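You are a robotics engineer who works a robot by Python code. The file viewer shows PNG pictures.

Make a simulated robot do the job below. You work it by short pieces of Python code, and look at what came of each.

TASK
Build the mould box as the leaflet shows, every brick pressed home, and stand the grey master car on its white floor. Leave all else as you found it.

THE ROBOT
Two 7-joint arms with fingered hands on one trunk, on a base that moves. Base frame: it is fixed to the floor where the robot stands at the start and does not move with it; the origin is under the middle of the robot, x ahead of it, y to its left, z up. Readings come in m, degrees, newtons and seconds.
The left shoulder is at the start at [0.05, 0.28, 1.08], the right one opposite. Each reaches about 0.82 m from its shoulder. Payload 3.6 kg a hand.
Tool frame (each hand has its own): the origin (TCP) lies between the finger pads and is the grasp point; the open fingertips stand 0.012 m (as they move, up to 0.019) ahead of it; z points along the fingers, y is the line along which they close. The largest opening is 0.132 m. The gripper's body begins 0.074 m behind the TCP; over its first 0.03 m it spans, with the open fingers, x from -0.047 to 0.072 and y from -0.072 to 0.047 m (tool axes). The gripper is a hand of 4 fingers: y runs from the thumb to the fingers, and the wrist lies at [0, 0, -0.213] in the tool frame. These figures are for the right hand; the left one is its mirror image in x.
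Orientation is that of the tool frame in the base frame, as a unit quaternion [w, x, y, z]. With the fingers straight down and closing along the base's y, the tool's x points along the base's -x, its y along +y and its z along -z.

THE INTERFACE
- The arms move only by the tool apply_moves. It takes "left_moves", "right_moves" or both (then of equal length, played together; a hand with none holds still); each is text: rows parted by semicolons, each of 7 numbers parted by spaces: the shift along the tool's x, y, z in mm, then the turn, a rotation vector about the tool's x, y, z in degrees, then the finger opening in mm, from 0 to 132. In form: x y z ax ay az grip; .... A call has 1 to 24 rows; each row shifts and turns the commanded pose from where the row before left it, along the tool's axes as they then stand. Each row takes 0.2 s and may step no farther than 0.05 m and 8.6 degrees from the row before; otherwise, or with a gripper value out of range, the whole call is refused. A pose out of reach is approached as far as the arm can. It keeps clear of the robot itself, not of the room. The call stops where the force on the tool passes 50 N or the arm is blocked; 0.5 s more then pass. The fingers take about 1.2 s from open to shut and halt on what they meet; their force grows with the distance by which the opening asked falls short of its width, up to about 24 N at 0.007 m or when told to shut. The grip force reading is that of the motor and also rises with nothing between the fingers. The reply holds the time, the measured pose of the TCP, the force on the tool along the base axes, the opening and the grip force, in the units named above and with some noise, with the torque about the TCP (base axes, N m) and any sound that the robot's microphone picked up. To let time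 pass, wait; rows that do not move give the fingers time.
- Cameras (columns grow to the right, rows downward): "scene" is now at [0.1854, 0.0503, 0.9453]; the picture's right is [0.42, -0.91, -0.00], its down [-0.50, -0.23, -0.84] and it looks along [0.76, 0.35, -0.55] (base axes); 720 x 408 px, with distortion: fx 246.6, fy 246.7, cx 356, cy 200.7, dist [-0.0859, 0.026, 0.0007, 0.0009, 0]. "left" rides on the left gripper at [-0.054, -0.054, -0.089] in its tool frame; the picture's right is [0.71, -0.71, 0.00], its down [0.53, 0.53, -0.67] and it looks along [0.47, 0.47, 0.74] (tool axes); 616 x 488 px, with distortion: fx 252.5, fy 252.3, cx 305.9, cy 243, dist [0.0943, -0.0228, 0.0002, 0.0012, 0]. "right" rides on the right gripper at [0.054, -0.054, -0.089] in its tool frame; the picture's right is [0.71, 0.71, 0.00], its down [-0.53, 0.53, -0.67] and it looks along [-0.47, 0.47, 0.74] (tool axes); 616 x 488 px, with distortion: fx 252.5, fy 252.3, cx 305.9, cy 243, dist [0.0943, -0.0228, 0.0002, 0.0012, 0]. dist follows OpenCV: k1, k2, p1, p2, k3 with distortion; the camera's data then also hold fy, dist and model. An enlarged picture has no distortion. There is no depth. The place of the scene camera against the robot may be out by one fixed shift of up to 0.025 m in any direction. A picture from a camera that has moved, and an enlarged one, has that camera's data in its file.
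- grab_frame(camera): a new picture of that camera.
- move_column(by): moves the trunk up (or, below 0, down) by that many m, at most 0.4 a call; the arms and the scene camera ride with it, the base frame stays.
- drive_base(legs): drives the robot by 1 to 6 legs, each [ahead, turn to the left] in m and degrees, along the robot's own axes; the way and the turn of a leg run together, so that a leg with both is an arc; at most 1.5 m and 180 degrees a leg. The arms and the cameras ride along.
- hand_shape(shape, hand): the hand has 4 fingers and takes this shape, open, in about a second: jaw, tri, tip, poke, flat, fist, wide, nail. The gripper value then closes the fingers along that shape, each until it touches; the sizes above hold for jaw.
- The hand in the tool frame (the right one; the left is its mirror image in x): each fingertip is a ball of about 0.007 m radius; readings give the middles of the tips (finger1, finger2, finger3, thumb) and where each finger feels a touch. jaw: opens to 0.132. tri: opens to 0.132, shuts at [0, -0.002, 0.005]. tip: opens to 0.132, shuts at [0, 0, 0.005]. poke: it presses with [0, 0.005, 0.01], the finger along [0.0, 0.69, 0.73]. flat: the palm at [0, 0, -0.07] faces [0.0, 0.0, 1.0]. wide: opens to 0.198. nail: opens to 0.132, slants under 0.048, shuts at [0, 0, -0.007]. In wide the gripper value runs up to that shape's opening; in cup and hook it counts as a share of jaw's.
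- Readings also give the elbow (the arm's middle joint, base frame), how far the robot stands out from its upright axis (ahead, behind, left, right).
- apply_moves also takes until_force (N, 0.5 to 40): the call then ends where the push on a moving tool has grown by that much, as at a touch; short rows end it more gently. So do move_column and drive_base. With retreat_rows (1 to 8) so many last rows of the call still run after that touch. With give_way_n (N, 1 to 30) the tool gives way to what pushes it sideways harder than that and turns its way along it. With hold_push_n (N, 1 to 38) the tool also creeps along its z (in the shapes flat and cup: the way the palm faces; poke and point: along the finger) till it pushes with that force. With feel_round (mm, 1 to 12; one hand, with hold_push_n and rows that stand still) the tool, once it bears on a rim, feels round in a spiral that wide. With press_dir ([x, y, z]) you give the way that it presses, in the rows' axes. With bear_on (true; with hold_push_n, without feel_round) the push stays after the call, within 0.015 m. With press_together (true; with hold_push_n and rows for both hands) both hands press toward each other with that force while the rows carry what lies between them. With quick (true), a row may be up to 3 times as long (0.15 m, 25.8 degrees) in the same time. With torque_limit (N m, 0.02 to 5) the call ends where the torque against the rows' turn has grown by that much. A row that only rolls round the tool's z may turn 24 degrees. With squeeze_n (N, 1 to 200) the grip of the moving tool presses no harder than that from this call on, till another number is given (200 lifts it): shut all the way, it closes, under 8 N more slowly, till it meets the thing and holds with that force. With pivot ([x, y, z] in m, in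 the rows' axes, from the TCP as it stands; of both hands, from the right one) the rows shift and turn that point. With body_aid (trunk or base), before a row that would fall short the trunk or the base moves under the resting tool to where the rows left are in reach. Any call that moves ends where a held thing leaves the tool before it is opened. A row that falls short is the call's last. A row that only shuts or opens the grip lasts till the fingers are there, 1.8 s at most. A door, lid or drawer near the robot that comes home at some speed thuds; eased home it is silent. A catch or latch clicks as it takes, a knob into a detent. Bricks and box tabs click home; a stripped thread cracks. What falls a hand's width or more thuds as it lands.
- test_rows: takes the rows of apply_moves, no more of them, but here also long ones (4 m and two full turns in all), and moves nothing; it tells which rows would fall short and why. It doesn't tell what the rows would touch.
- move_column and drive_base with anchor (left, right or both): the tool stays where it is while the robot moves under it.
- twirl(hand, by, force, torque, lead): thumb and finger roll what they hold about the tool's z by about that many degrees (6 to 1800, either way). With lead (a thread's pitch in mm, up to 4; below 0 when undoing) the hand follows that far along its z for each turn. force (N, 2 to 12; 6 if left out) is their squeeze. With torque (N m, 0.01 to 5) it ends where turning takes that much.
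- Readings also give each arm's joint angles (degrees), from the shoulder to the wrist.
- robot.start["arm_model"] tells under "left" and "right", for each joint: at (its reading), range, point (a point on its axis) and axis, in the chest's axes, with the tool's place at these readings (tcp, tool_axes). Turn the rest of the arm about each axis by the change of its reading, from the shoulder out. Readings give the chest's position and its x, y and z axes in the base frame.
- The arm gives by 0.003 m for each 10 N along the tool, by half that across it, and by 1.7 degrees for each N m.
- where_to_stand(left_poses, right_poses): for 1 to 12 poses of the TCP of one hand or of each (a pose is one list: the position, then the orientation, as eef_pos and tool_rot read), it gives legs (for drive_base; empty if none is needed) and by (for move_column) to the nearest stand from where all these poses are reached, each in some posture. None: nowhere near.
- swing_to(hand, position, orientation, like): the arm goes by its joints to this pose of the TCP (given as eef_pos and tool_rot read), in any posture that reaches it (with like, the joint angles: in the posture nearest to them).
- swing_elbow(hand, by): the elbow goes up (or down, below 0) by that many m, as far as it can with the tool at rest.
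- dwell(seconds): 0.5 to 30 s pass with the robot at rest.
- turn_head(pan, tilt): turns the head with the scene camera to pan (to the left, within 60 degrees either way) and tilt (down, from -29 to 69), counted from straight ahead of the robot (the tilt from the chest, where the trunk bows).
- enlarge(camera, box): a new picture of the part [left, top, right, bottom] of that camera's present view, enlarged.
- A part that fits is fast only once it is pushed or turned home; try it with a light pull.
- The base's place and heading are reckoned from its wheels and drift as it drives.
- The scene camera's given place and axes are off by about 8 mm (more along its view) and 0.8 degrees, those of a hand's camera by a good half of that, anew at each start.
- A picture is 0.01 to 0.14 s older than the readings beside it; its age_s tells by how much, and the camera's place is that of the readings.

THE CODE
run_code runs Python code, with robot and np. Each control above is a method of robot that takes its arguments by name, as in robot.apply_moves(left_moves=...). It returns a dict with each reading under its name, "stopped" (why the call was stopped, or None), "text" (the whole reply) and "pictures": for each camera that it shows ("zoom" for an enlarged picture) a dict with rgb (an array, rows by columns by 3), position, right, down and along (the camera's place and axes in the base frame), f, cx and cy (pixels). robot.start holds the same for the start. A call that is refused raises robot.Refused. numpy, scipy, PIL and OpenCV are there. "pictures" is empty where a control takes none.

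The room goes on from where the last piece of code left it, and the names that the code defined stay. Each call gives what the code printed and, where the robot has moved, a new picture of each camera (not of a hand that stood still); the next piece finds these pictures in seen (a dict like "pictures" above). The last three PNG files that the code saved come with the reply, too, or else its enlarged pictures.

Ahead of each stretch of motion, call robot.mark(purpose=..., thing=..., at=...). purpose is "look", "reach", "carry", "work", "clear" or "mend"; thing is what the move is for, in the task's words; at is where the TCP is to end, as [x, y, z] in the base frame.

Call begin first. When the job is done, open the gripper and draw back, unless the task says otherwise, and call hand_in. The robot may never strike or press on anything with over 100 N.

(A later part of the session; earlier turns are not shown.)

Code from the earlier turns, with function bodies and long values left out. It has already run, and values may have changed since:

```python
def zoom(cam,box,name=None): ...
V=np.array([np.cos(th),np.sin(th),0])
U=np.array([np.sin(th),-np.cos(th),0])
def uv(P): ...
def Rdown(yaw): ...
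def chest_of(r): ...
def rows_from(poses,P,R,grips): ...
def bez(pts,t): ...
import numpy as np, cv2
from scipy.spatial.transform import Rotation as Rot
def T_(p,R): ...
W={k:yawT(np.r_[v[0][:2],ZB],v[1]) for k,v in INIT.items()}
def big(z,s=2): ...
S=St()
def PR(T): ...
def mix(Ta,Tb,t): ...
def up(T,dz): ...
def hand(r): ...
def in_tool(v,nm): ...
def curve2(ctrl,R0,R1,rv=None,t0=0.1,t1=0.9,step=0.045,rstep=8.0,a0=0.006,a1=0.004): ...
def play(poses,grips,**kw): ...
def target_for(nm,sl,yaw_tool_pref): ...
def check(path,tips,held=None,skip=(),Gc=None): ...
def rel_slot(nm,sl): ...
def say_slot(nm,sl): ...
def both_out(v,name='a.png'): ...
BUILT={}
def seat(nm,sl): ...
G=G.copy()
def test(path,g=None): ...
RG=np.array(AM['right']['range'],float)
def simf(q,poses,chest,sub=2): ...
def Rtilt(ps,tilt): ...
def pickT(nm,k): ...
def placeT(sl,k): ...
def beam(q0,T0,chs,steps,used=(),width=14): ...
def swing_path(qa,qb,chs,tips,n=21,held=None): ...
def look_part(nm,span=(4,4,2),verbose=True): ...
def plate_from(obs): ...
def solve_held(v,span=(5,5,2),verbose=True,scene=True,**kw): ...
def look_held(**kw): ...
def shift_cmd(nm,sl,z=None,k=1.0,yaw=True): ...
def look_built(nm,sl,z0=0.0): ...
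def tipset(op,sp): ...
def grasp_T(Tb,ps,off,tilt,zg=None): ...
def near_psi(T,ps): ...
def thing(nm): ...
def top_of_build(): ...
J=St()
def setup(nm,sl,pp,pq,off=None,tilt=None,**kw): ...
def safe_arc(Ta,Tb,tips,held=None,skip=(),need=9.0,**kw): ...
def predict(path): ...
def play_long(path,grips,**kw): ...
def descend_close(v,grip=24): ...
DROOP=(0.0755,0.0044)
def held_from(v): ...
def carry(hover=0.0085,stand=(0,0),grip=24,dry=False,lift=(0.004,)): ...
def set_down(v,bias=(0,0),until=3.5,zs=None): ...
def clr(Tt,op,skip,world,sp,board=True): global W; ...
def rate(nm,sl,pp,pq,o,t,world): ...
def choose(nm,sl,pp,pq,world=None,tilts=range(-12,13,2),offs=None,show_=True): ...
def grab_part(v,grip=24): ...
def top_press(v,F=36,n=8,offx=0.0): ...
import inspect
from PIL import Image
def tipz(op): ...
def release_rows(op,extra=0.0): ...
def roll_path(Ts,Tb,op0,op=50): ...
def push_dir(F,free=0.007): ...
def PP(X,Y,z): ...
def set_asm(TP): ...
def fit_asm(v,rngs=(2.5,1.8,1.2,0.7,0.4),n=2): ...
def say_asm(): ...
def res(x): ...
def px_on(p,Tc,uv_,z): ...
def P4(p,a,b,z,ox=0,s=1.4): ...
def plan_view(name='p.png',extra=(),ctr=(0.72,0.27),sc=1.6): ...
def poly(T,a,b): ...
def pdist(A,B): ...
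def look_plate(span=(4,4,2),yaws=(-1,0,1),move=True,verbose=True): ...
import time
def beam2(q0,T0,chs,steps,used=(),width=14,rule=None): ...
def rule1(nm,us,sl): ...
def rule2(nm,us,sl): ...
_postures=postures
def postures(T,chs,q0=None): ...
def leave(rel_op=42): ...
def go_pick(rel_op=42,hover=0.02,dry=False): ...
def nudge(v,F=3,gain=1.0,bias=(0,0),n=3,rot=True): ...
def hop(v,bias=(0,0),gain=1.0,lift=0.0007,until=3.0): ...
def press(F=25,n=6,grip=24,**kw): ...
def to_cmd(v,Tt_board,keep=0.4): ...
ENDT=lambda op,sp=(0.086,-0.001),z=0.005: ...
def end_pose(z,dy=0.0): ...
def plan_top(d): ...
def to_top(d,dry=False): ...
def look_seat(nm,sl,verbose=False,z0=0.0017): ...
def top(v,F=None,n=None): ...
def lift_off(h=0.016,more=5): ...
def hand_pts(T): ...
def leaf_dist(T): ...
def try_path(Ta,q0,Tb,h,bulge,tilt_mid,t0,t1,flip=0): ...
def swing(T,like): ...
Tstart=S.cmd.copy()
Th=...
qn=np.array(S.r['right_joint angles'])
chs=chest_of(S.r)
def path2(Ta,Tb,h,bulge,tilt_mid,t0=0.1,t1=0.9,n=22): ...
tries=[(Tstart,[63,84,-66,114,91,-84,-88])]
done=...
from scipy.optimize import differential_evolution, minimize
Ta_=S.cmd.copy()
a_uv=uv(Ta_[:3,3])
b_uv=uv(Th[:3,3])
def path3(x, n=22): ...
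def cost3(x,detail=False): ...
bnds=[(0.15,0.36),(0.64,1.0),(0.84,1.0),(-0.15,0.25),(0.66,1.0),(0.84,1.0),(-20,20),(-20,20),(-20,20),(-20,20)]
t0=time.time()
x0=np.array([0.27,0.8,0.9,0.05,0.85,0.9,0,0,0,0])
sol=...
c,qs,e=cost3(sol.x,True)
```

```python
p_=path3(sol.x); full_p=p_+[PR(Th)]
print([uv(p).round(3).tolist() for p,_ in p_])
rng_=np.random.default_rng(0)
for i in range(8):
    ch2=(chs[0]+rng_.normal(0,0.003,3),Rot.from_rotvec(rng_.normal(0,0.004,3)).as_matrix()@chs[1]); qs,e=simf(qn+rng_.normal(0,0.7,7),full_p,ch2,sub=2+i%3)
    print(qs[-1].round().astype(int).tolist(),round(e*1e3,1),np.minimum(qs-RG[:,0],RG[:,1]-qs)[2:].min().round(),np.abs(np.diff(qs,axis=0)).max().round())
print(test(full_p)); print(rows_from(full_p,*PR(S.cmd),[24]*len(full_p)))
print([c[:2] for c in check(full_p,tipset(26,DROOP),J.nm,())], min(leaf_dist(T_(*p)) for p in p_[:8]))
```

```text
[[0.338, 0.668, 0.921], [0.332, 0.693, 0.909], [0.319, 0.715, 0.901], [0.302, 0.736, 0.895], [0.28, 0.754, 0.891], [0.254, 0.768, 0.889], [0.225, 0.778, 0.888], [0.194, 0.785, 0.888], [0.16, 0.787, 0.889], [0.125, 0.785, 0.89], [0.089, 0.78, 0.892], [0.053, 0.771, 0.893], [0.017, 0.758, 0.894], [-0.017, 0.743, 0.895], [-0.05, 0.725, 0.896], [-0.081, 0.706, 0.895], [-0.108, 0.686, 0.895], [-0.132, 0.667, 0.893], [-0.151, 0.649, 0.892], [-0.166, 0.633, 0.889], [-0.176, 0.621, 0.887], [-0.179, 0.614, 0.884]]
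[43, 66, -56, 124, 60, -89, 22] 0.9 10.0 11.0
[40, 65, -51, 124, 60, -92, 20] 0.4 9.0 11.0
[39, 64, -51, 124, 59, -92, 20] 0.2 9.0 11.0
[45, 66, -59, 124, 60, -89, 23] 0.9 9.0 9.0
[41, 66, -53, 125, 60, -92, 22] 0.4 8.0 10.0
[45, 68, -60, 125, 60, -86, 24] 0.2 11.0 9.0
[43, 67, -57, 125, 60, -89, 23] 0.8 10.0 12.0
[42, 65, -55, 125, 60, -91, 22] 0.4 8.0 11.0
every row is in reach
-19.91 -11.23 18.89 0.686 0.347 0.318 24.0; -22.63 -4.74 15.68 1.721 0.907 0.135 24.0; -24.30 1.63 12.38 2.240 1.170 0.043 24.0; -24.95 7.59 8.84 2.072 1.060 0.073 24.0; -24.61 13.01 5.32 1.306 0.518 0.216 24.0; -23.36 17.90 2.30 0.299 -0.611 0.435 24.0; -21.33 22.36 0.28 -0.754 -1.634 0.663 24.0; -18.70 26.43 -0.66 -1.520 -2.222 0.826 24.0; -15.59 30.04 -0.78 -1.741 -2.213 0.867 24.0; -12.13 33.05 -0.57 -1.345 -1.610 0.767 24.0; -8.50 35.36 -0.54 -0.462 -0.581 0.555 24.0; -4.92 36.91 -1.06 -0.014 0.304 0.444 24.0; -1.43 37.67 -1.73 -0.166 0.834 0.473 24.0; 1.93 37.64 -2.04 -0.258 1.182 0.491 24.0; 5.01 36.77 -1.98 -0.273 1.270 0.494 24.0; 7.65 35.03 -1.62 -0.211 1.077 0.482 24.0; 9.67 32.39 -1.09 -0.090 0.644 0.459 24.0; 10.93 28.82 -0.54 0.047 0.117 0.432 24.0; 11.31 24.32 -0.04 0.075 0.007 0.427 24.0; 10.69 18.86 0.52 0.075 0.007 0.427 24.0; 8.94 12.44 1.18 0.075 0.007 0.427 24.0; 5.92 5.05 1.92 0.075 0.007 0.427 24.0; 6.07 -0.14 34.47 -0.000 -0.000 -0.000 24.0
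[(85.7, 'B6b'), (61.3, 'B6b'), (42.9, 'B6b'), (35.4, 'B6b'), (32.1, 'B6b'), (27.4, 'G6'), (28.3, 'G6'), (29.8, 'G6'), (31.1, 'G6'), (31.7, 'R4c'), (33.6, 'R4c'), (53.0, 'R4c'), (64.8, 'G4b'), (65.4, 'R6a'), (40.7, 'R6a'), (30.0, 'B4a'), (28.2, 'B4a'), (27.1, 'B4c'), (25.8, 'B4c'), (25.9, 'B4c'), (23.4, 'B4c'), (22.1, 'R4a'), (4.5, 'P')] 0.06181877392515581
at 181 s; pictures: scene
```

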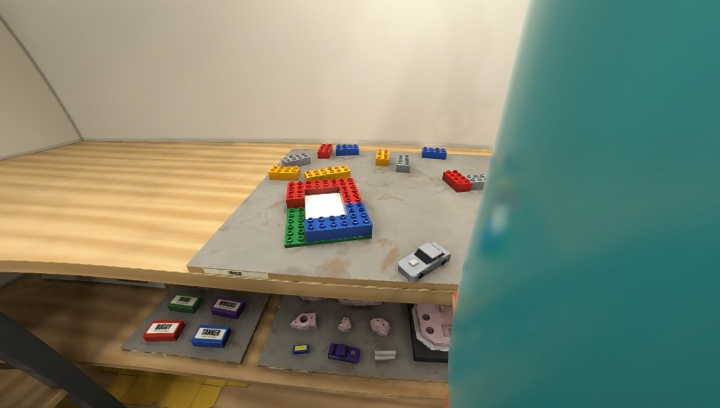

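```python
path=[PR(mix(S.cmd,T_(*p_[0]),0.4))]+p_[:-1]+[PR(up(T_(*p_[-1]),-0.004)),PR(up(Th,0.022))]
print(len(path),predict(path))
r=play(path,24); hand(r)
v=look_held(span=(6,6,3),hspan=(1.8,1.2,1.8)); say_slot(J.nm,J.sl); both_out(v)
```

```text
24 ([43, 67, -52, 126, 63, -93, 22], 'least margin 7 (j2)', 'err 0.9')
t 186.6 pos [0.5075, 0.3893, 0.8702] off [ 0.2 -0.4 -0.5] F [0.0, -0.2, -0.8] Tq [-0.01, -0.02, 0.0] open 0.0276 grip 12.3 q [41, 66, -50, 126, 62, -94, 22] | ['right_touch: [-, [-0.0003, 0.0172, 0.0055], -, [0.0007, -0.0152, 0.0052]]']
t 186.6 open 0.0276 grip 12.3 tips [[78.2, 0.1, 4.5], [0.0, 19.7, 5.0], [-74.5, 0.5, 3.8], [0.4, -18.9, 5.8]] touch [None, [-0.0003, 0.0172, 0.0055], None, [0.0007, -0.0152, 0.0052]]
coarse [ 0.  0. -2.] 0.656 0.83
fit px: {'R4a': (0.46, 114), 'B4c': (0.42, 414), 'P': (0.39, 299), 'T4b': (0.3, 46), 'T4c': (0.13, 81), 'T4a': (0.35, 93), 'B4a': (0.32, 77), 'R6a': (0.38, 404), 'R4d': (0.26, 79)}
fit px: {'B6a': (0.34, 917)}
held moved by ([-0.5, 0.4, -0.1], [-0.45, 1.38, -0.29])
vision-cmd ([-0.1, 0.3, -1.3], [-0.17, -0.07, 0.28]) in tool ([8.13, 0.58, 20.51], 'yaw 0.36', 'zaxis deg', [-8.59, -0.22])
B6a vs slot: mm [-4.43  4.76 29.12] yaw -0.02 tilt [-1.33 -0.27]
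at 187 s; pictures: scene, right, a.png
```

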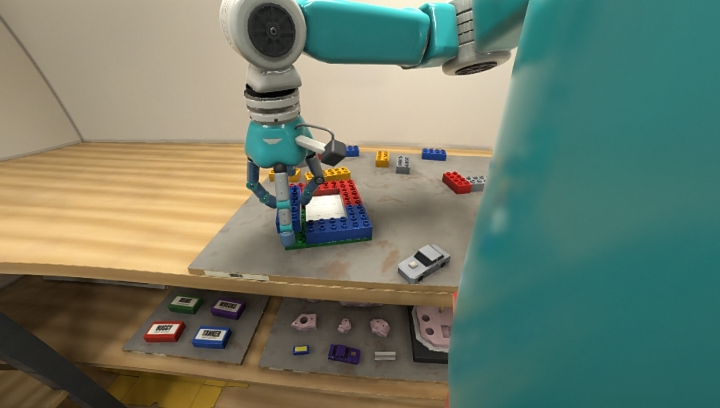

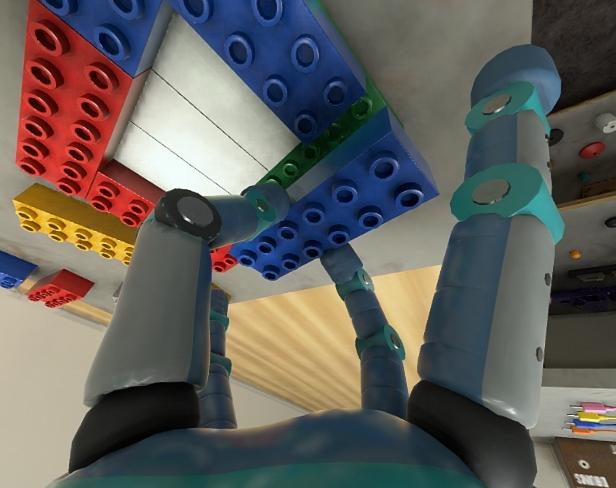

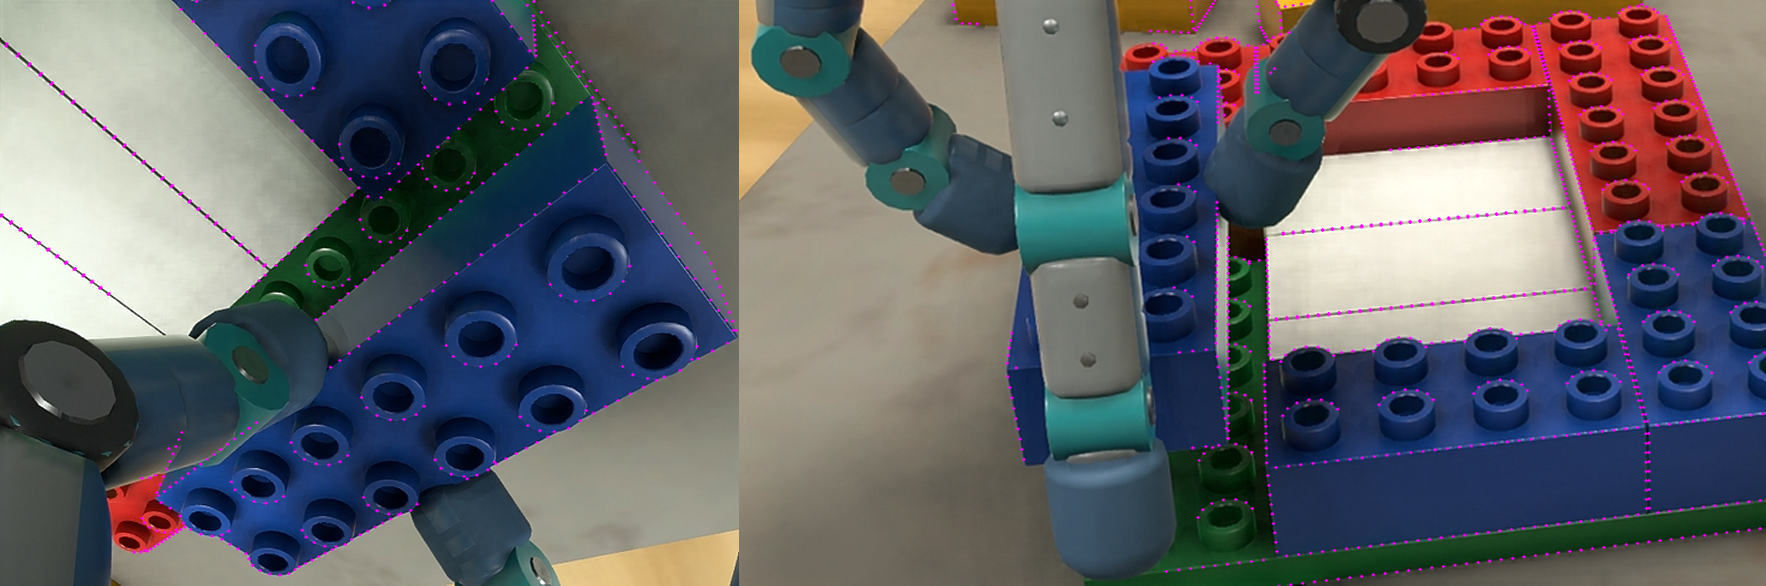

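```python
def lower(v,stand=(0,0),z=0.0085):
    Tt=target_for(J.nm,J.sl,J.pq); Tt[:3,3]+=W['P'][:3,:3]@np.r_[stand,0]; Tc_=to_cmd(v,up(Tt,z))
    r=play([PR(mix(S.cmd,Tc_,k)) for k in (0.35,0.72,0.93,1)],S.grip)
    v=look_held(span=(3,3,2),hspan=(.6,.6,.6),hyaws=(0,),verbose=False); say_slot(J.nm,J.sl); print(in_tool(v,J.nm)); return v
v=lower(v,(-0.003,0.003))
if np.linalg.norm(S.r['right_wrist_force'])<2.5: v=set_down(v,bias=(-0.2,0.2))
both_out(v)
```

```text
t 187.7 pos [0.5092, 0.3897, 0.849] off [-0.8  0.3 -0.7] F [-0.3, 0.4, -0.3] Tq [-0.03, -0.01, -0.01] open 0.0276 grip 12.3 q [39, 65, -50, 124, 61, -92, 20] | ['right_touch: [-, [0.0006, 0.0168, 0.0047], -, [-0.0003, -0.0149, 0.0052]]']
B6a vs slot: mm [-2.21  3.36  8.35] yaw 0.00 tilt [-0.06 -0.12]
([8.09, 0.6, 20.55], 'yaw 0.37', 'zaxis deg', [-8.51, -0.14])
t 189.5 pos [0.5135, 0.3889, 0.8447] off [0.5 0.6 3.8] F [0.2, 1.0, 2.2] Tq [-0.02, 0.01, -0.02] open 0.0281 grip 12.9 q [38, 66, -50, 124, 61, -92, 19] | ['right_touch: [-, [-0.0003, 0.0162, 0.0042], -, [0.0003, -0.0144, 0.0049]]', "stopped in row 6 (right hand): the force on the tool changed by as much as was asked; the commanded pose now lies on the row's line, as far along as the tool got"]
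B6a vs slot: mm [-0.77  0.64  4.31] yaw 0.02 tilt [-0.01  0.13]
([8.08, 0.58, 20.13], 'yaw 0.38', 'zaxis deg', [-8.59, 0.19])
at 190 s; pictures: scene, right, a.png
```

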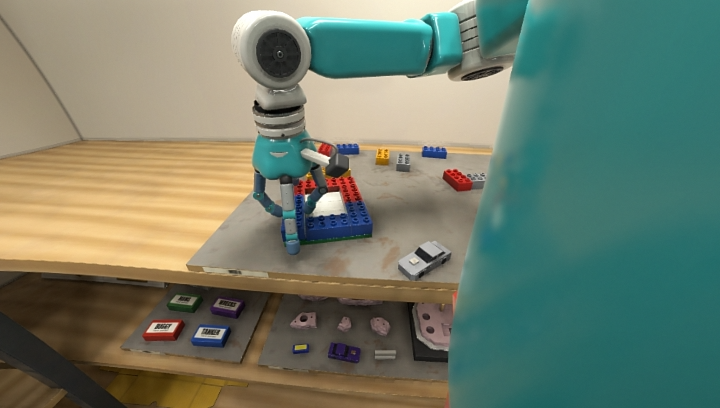

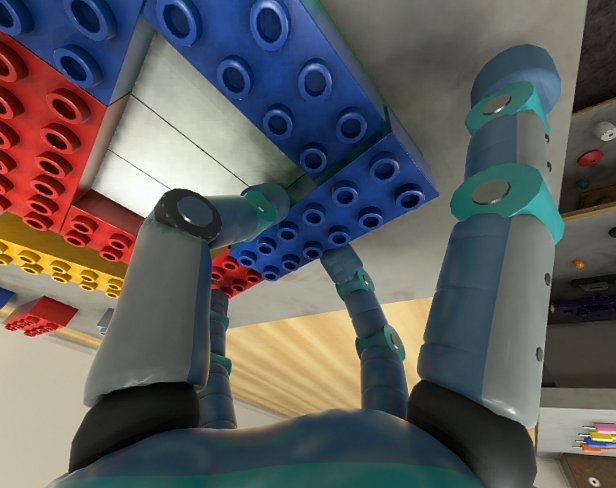

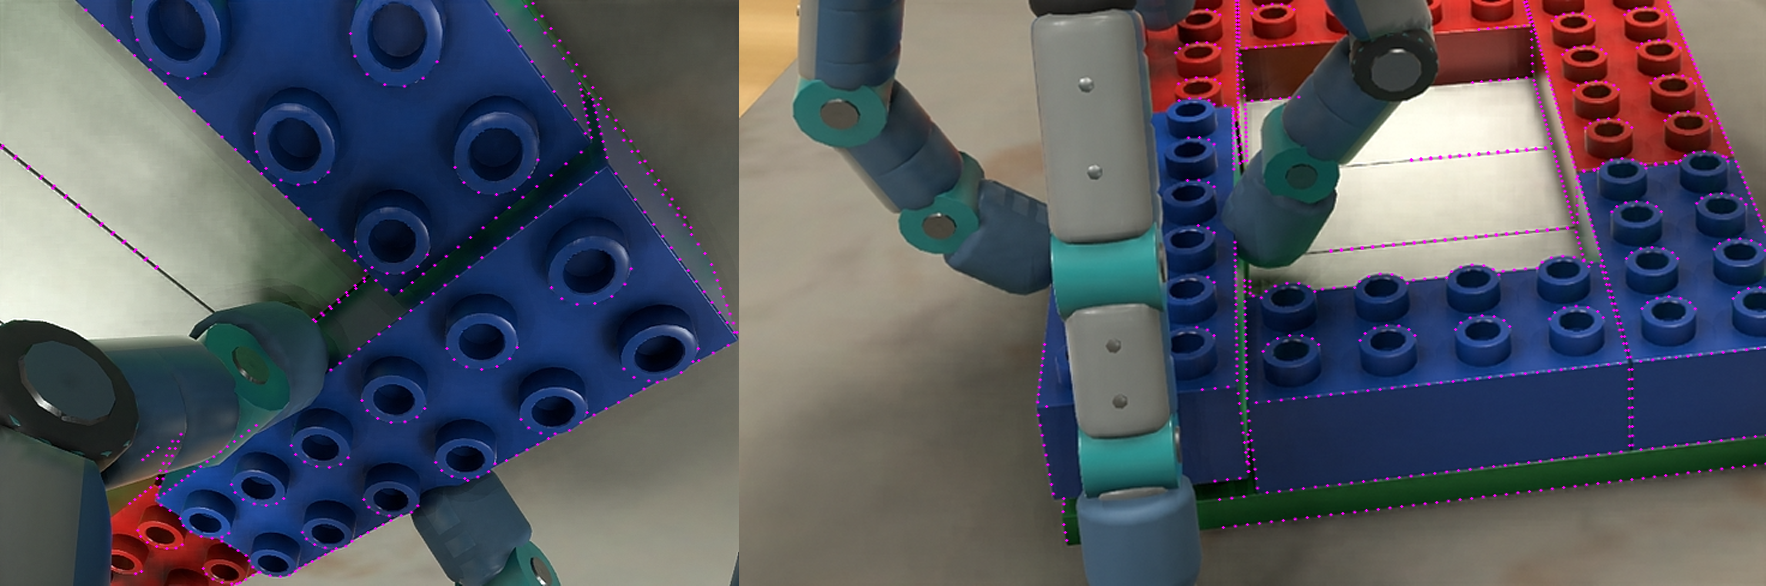

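```python
v=nudge(v,F=3,gain=1.5); both_out(v)
```

```text
t 190.7 pos [0.5142, 0.3872, 0.8426] off [-0.3 -1.1 -2.1] F [-0.4, -0.2, 2.3] Tq [-0.01, -0.04, -0.02] open 0.0281 grip 13.6 q [38, 66, -50, 124, 61, -91, 19] | ['right_mean force: [-1.18, -0.17, 2.01]', 'right_touch: [-, [-0.0002, 0.017, 0.004], -, [-0.0003, -0.0142, 0.0048]]']
B6a vs slot: mm [ 0.02 -0.03  3.62] yaw -0.05 tilt [ 0.09 -0.01]
([8.15, 0.57, 19.88], 'yaw 0.45', 'zaxis deg', [-8.67, 0.03])
at 191 s; pictures: scene, a.png
```

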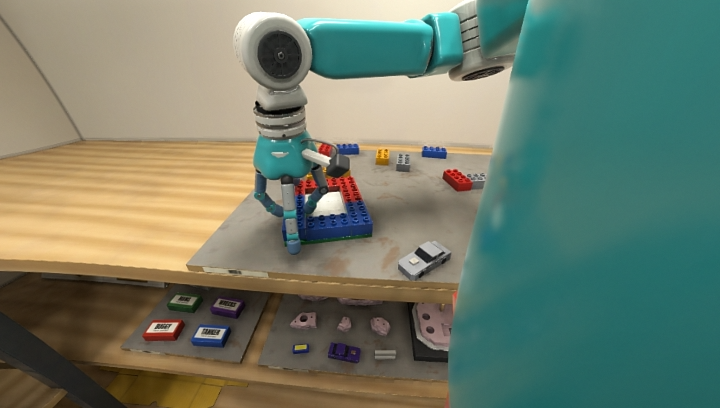

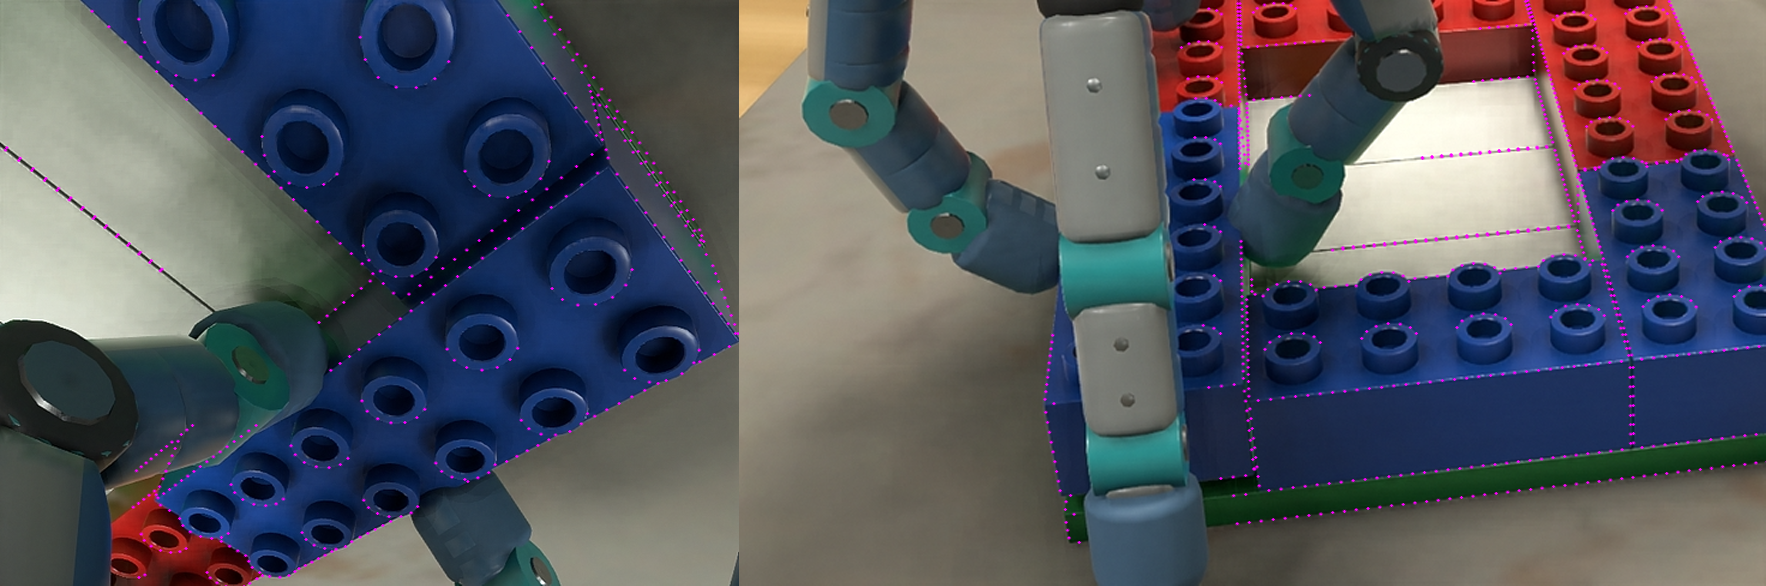

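```python
CORNER={(0,2,4,8,1),(8,10,4,8,1),(0,2,0,4,1),(8,10,0,4,1),(6,10,0,2,2)}
src=inspect.getsource(beam2).replace("if cl[1]!='6':","if cl[1]!='6' and sl not in CORNER:"); exec(src)
STEPS3=[('Y6',(2,8,6,8,1)),('Y4',(0,2,4,8,1)),('G4',(8,10,4,8,1)),('G6',(2,8,0,2,1)),('G4',(0,2,0,4,1)),('Y4',(8,10,0,4,1)),('R4',(0,4,6,8,2)),('B6',(4,10,6,8,2)),('B4',(0,2,2,6,2)),('R4',(8,10,2,6,2)),('B4',(6,10,0,2,2)),('R6',(0,6,0,2,2))]
chs=chest_of(S.r)
for d in (-90,90):
    Te=G@T_((W['P']@J.sl)[:3,3]+[0,0,0.035],Rdown(J.pq+d)); qs,e=simf(S.r['right_joint angles'],[PR(mix(S.cmd,Te,k)) for k in (.2,.4,.6,.8,1)],chs)
    b=beam2(qs[-1],Te,chs,STEPS3,used=tuple(BUILT)+('B6a',),width=14,rule=rule2); print(d,qs[-1].round(),round(b[0]))
    for s_,h_ in zip(STEPS3,b[4]): print('  ',s_[1],h_)
```

```text
-90 [ 30.  59. -34. 119.  66. -99. 100.] 2205
   (2, 8, 6, 8, 1) ('Y6', 49, 128, [28, 67, -29, 89, 71, -88, 55], [16, 81, -28, 125, 75, -83, 2], 6, 10, 'roll', 90)
   (0, 2, 4, 8, 1) ('Y4b', 110, 38, [22, 82, -34, 71, 88, -75, -32], [26, 79, -35, 110, 78, -82, 82], 13, 12, 'roll', 90)
   (8, 10, 4, 8, 1) ('G4a', -116, -142, [57, 53, -51, 43, 77, -82, -161], [28, 82, -45, 136, 72, -81, -72], 20, 27, 'roll', 90)
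   (2, 8, 0, 2, 1) ('G6', -145, 128, [19, 121, -85, 110, 121, -24, -155], [37, 67, -43, 115, 72, -90, 7], 62, 107, 'roll', -90)
   (0, 2, 0, 4, 1) ('G4b', -74, 38, [-4, 78, -3, 85, 79, -81, 154], [32, 64, -31, 104, 70, -94, 83], 16, 15, 'roll', 90)
   (8, 10, 0, 4, 1) ('Y4a', -158, -142, [50, 58, -48, 69, 74, -84, -100], [37, 69, -48, 128, 71, -89, -70], 12, 13, 'roll', -90)
   (0, 4, 6, 8, 2) ('R4c', 127, 128, [23, 118, -78, 112, 105, -32, -45], [37, 91, -52, 117, 85, -72, -5], 484, 27)
   (4, 10, 6, 8, 2) ('B6b', 154, 128, [46, 125, -123, 102, 139, -24, -124], [21, 86, -34, 132, 77, -81, 9], 44, 96, 'roll', -90)
   (0, 2, 2, 6, 2) ('B4b', 32, 38, [52, 58, -37, 26, 72, -82, 27], [29, 73, -31, 108, 76, -91, 83], 70, 26)
   (8, 10, 2, 6, 2) ('R4b', 113, -142, [54, 56, -44, 35, 69, -77, -42], [34, 76, -44, 133, 75, -87, -70], 49, 37)
   (6, 10, 0, 2, 2) ('B4d', -165, 128, [15, 93, -48, 60, 113, -63, -143], [40, 67, -46, 124, 74, -92, 18], 50, 68, 'roll', 90)
   (0, 6, 0, 2, 2) ('R6b', -155, 128, [87, 127, -146, 83, 125, -43, -171], [76, 79, -91, 111, 89, -66, 5], 875, 64, 'roll', -90)
90 [ 47.  71. -58. 120.  75. -82. -74.] 664
   (2, 8, 6, 8, 1) ('Y6', -131, 128, [43, 77, -56, 90, 84, -73, -122], [35, 90, -54, 126, 79, -71, 5], 6, 14, 'roll', 90)
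   (0, 2, 4, 8, 1) ('Y4b', 110, 38, [36, 88, -59, 72, 100, -66, -32], [43, 87, -60, 111, 84, -70, 84], 13, 12, 'roll', 90)
   (8, 10, 4, 8, 1) ('G4a', -116, -142, [61, 55, -63, 43, 86, -78, -160], [42, 86, -63, 136, 73, -73, -69], 19, 27, 'roll', 90)
   (2, 8, 0, 2, 1) ('G6', -145, 128, [35, 121, -99, 110, 115, -27, -151], [51, 74, -62, 115, 78, -78, 11], 37, 43, 'roll', 90)
   (0, 2, 0, 4, 1) ('G4b', 106, 38, [37, 99, -72, 87, 105, -54, -27], [55, 78, -68, 105, 84, -73, 88], 14, 13, 'roll', 90)
   (8, 10, 0, 4, 1) ('Y4a', 22, 38, [61, 63, -70, 70, 88, -74, 82], [57, 76, -73, 128, 75, -75, 115], 13, 10, 'roll', 90)
   (0, 4, 6, 8, 2) ('R4c', 127, 128, [47, 117, -100, 112, 101, -35, -44], [58, 94, -78, 118, 88, -64, -4], 22, 26)
   (4, 10, 6, 8, 2) ('B6b', 154, 128, [63, 129, -134, 101, 125, -29, -114], [50, 94, -70, 134, 80, -67, 12], 45, 33, 'roll', 90)
   (0, 2, 2, 6, 2) ('B4b', -148, -142, [59, 62, -70, 27, 100, -75, -152], [58, 85, -72, 110, 88, -70, -94], 68, 19)
   (8, 10, 2, 6, 2) ('R4b', 113, 38, [61, 60, -72, 35, 92, -69, -40], [58, 84, -74, 134, 78, -73, 113], 37, 29)
   (6, 10, 0, 2, 2) ('B4d', 15, 128, [42, 96, -88, 60, 128, -55, 32], [63, 76, -75, 125, 80, -75, 22], 27, 33, 'roll', -90)
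   (0, 6, 0, 2, 2) ('R6b', 25, 128, [59, 116, -134, 80, 153, -36, -9], [65, 78, -78, 110, 86, -72, 5], 59, 45, 'roll', -90)
at 191 s; pictures: none, as the robot has not moved
```

```python
PLAN3=list(zip([s_[1] for s_ in STEPS3],b[4]))
v=to_top(90); both_out(v)
```

```text
top press psi -143.3 tilt 4 idle clear 4.6
([47, 68, -56, 118, 76, -89, -74], 'least margin 20 (j4)', 'err 0.2') [(4.1, 'B6a'), (8.3, 'B6a'), (12.5, 'B6a'), (12.5, 'B6a'), (12.2, 'B6a'), (7.0, 'B6a'), (5.5, 'B6a'), (4.6, 'B6a'), (4.7, 'B6a')]
t 194.5 pos [0.5114, 0.3876, 0.8596] off [ 1.3  1.  -1. ] F [-0.4, -0.6, 0.9] Tq [-0.01, 0.03, 0.0] open 0.0532 grip 0.1 q [47, 68, -55, 119, 76, -89, -74] | []
B6a vs slot: mm [ 0.02 -0.14  3.4 ] yaw -0.08 tilt [0.07 0.45]
tool over slot [ 0.7  1.2 40.6]
at 194 s; pictures: scene, right, a.png
```

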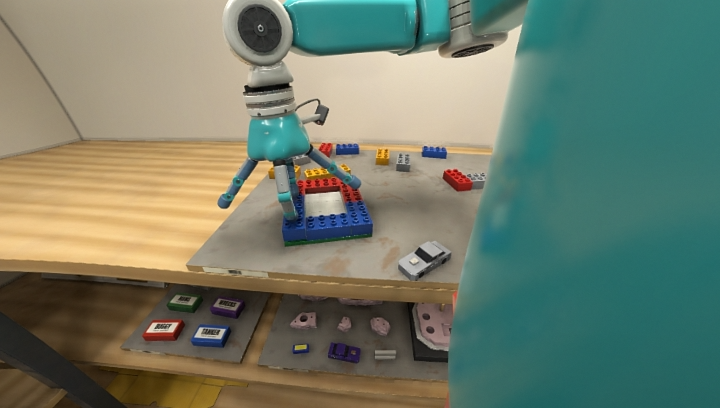

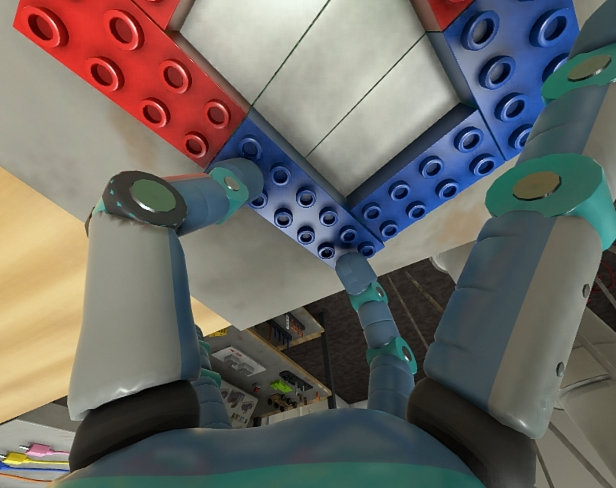

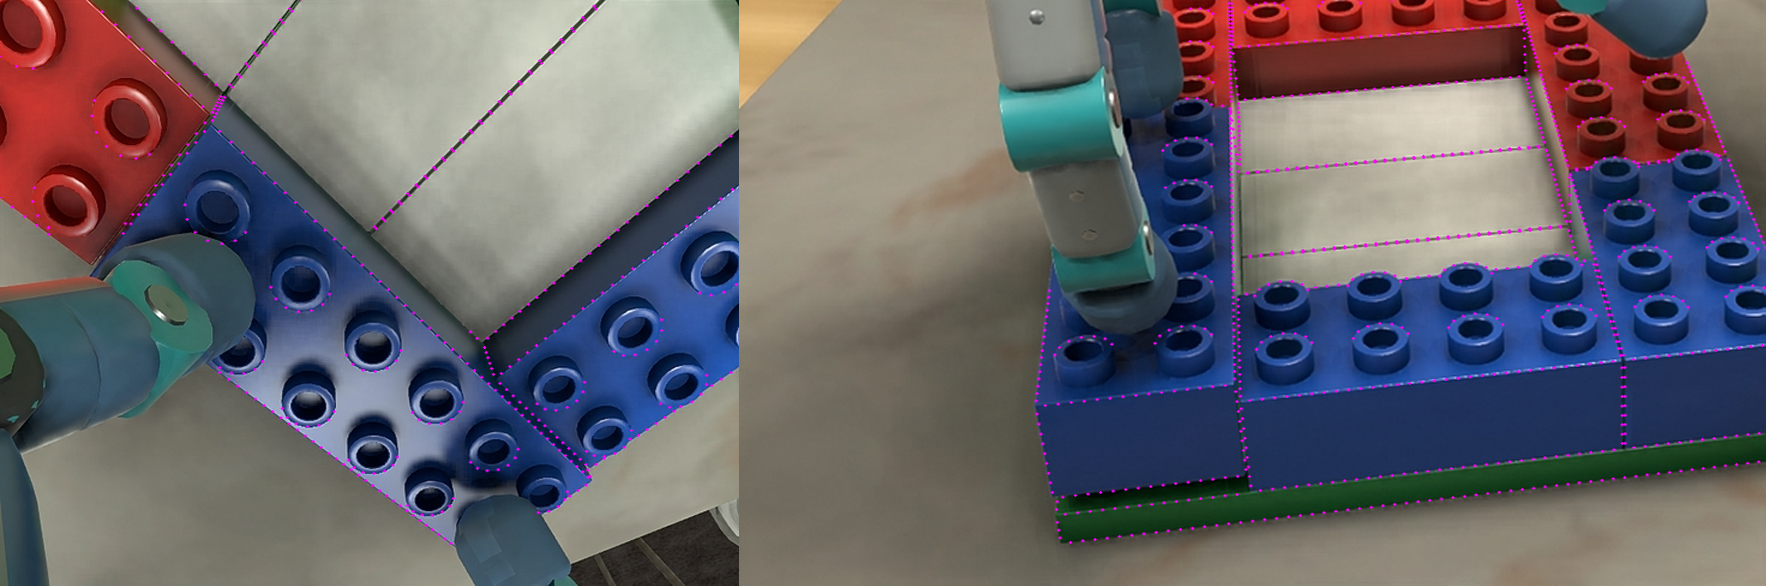

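```python
v=top(v); both_out(v)
```

```text
t 195.1 pos [0.5106, 0.3864, 0.8541] off [-0.3  0.3 -1.4] F [-1.9, -0.3, 0.8] Tq [-0.02, -0.02, 0.02] open 0.0532 grip 0.1 q [46, 68, -55, 118, 76, -89, -74] | ['right_touch: [-, -, -, [0.0042, -0.037, 0.0109]]']
t 197.3 pos [0.5106, 0.3869, 0.8467] off [-0.3  0.8 -8.8] F [-1.3, -0.6, 36.5] Tq [0.14, -0.02, 0.02] open 0.0532 grip 3.9 q [45, 68, -56, 118, 73, -87, -74] | ['right_mean force: [-1.09, -0.17, 27.62]', 'right_touch: [-, [-0.0028, 0.0264, 0.0084], -, [-0.0034, -0.0272, 0.0089]]']
t 197.3 open 0.0532 grip 3.9 tips [[84.0, 0.3, 0.3], [0.7, 27.7, 2.0], [-83.9, 0.1, 0.0], [-0.3, -25.3, 2.0]] touch [None, [-0.0028, 0.0264, 0.0084], None, [-0.0034, -0.0272, 0.0089]]
B6a vs slot: mm [-0.05 -0.12  0.03] yaw -0.06 tilt [0.1  1.37]
tool over slot [-0.1  0.9 27.8]
at 197 s; pictures: scene, right, a.png
```

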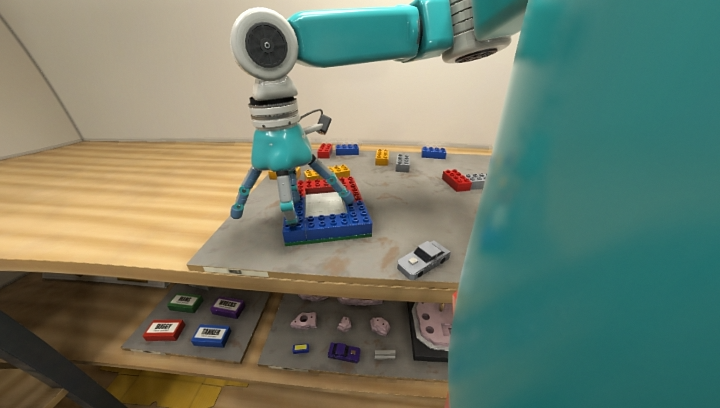

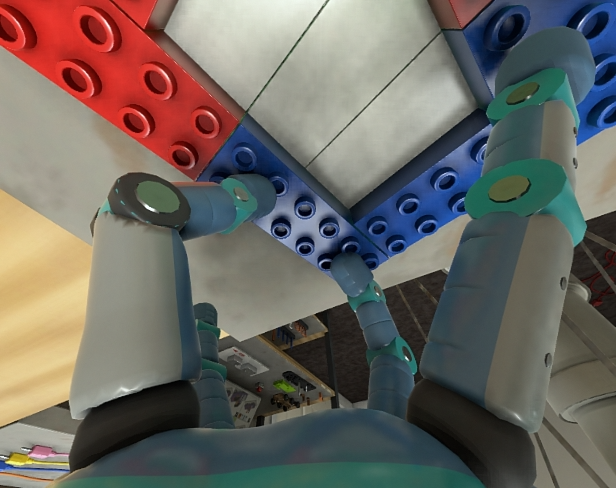

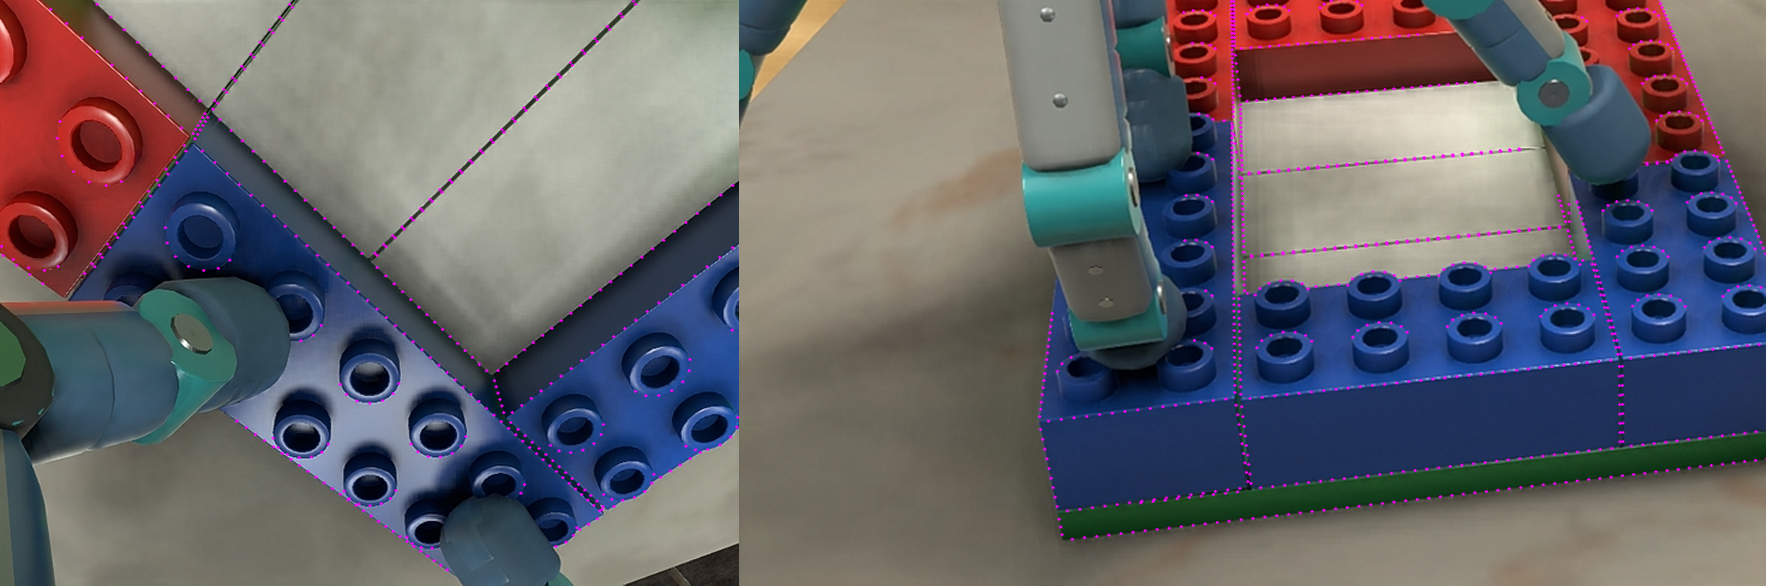

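```python
def lean(v,F=38,mm=2.0,n=4):
    """keep pressing and lean toward the side that still stands proud"""
    D=rel_slot(J.nm,J.sl); d=-D[:2,2]*[3,1]; d/=np.linalg.norm(d); T=S.cmd.copy(); T[:3,3]+=(G@W['P']@J.sl)[:3,:3]@np.r_[d,0]*mm*1e-3; print('lean',d.round(2))
    r=play([PR(mix(S.cmd,T,0.5))]+[PR(T)]*(n-1),S.grip,hold_push_n=F,press_dir=push_dir(F)); hand(r); J.click='click' in r['text']
    return look_seat(J.nm,J.sl,z0=0.0 if J.click else 0.0005)
v=lean(v); both_out(v)
```

```text
lean [-0.21 -0.98]
t 198.3 pos [0.5108, 0.3866, 0.8465] off [-0.9  2.3 -0.2] F [-1.4, 1.5, 38.7] Tq [0.19, -0.05, 0.08] open 0.0534 grip 1.5 q [45, 68, -56, 118, 73, -87, -74] | ['right_mean force: [-2.42, 1.34, 36.96]', 'right_touch: [-, [-0.003, 0.0269, 0.0074], -, [-0.0032, -0.0272, 0.0092]]', 'heard: click']
t 198.3 open 0.0534 grip 1.5 tips [[91.2, -0.5, -4.7], [0.7, 27.7, 2.0], [-91.8, -0.4, -4.8], [-0.3, -25.3, 2.0]] touch [None, [-0.003, 0.0269, 0.0074], None, [-0.0032, -0.0272, 0.0092]]
B6a vs slot: mm [ 0.16 -0.39  0.1 ] yaw -0.21 tilt [-0.11  0.71]
at 198 s; pictures: scene, a.png
```

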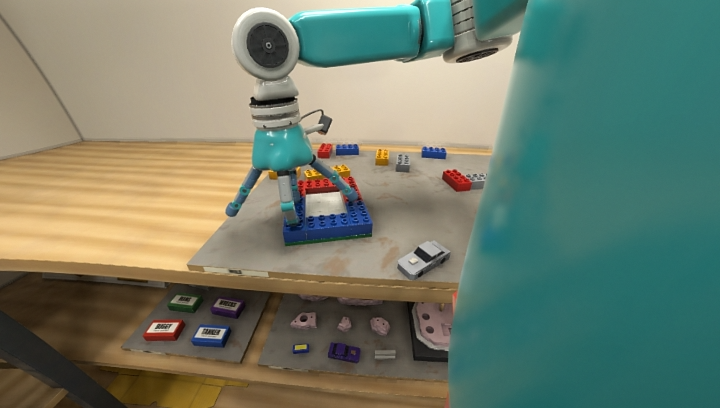

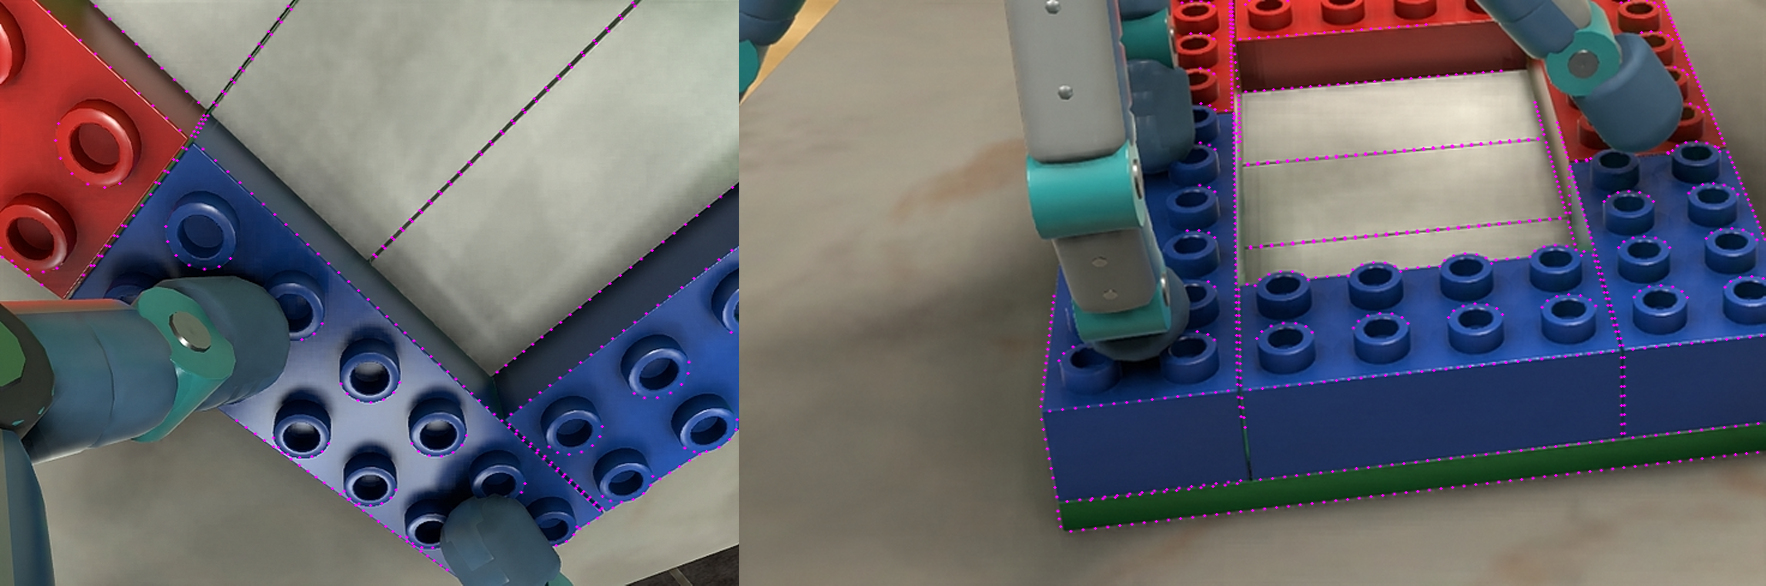

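```python
v=lift_off(more=3)
v=look_seat(J.nm,J.sl,z0=0.0); both_out(v); seat(J.nm,J.sl)
z1=zoom('scene',[275,205,345,250]); Image.fromarray(big(z1,2)).save('z1.png')
setup('Y6',(2,8,6,8,1),-131,128); print(J.pp,J.pq); go_pick(dry=True)
```

```text
t 199.4 pos [0.5103, 0.3871, 0.8654] off [-0.5  0.5  0.9] F [0.1, -0.3, 0.0] Tq [0.0, 0.01, -0.01] open 0.0561 grip 0.0 q [47, 69, -54, 119, 76, -89, -74] | []
t 199.4 open 0.0561 grip 0.0 tips [[96.7, -0.8, -10.1], [-0.9, 35.5, 4.7], [-95.8, -0.7, -9.6], [-0.6, -34.6, 5.9]] touch None
plate [582.2 376.4 816. ] yaw 36.4 slopes [0. 0.] corners [(0, 0, 0.0), (0, 8, 0.0), (10, 0, 0.0), (10, 8, 0.0)]
tool over slot [-0.1  0.7 45.6]
B6a vs slot: mm [ 0.05 -0.23 -0.04] yaw -0.15 tilt [-0.05  0.75]
Y6 (2, 8, 6, 8, 1) 228 126 off 0 tilt 0 score 14.5 {'pick': (8.4, 'R4d', 1), 'down': (9.8, 'B4a', 0), 'home': (4.6, 'B4a', 0), 'off': (6.5, 'B4a', 0)}
228.19597004001707 126.43945067343824
arc h 0.877 clear 18.7 rows 7 ([41, 77, -52, 90, 83, -75, -122], 'least margin 26 (j4)', 'err 0.6')
at 199 s; pictures: scene, right, a.png, z1.png
```

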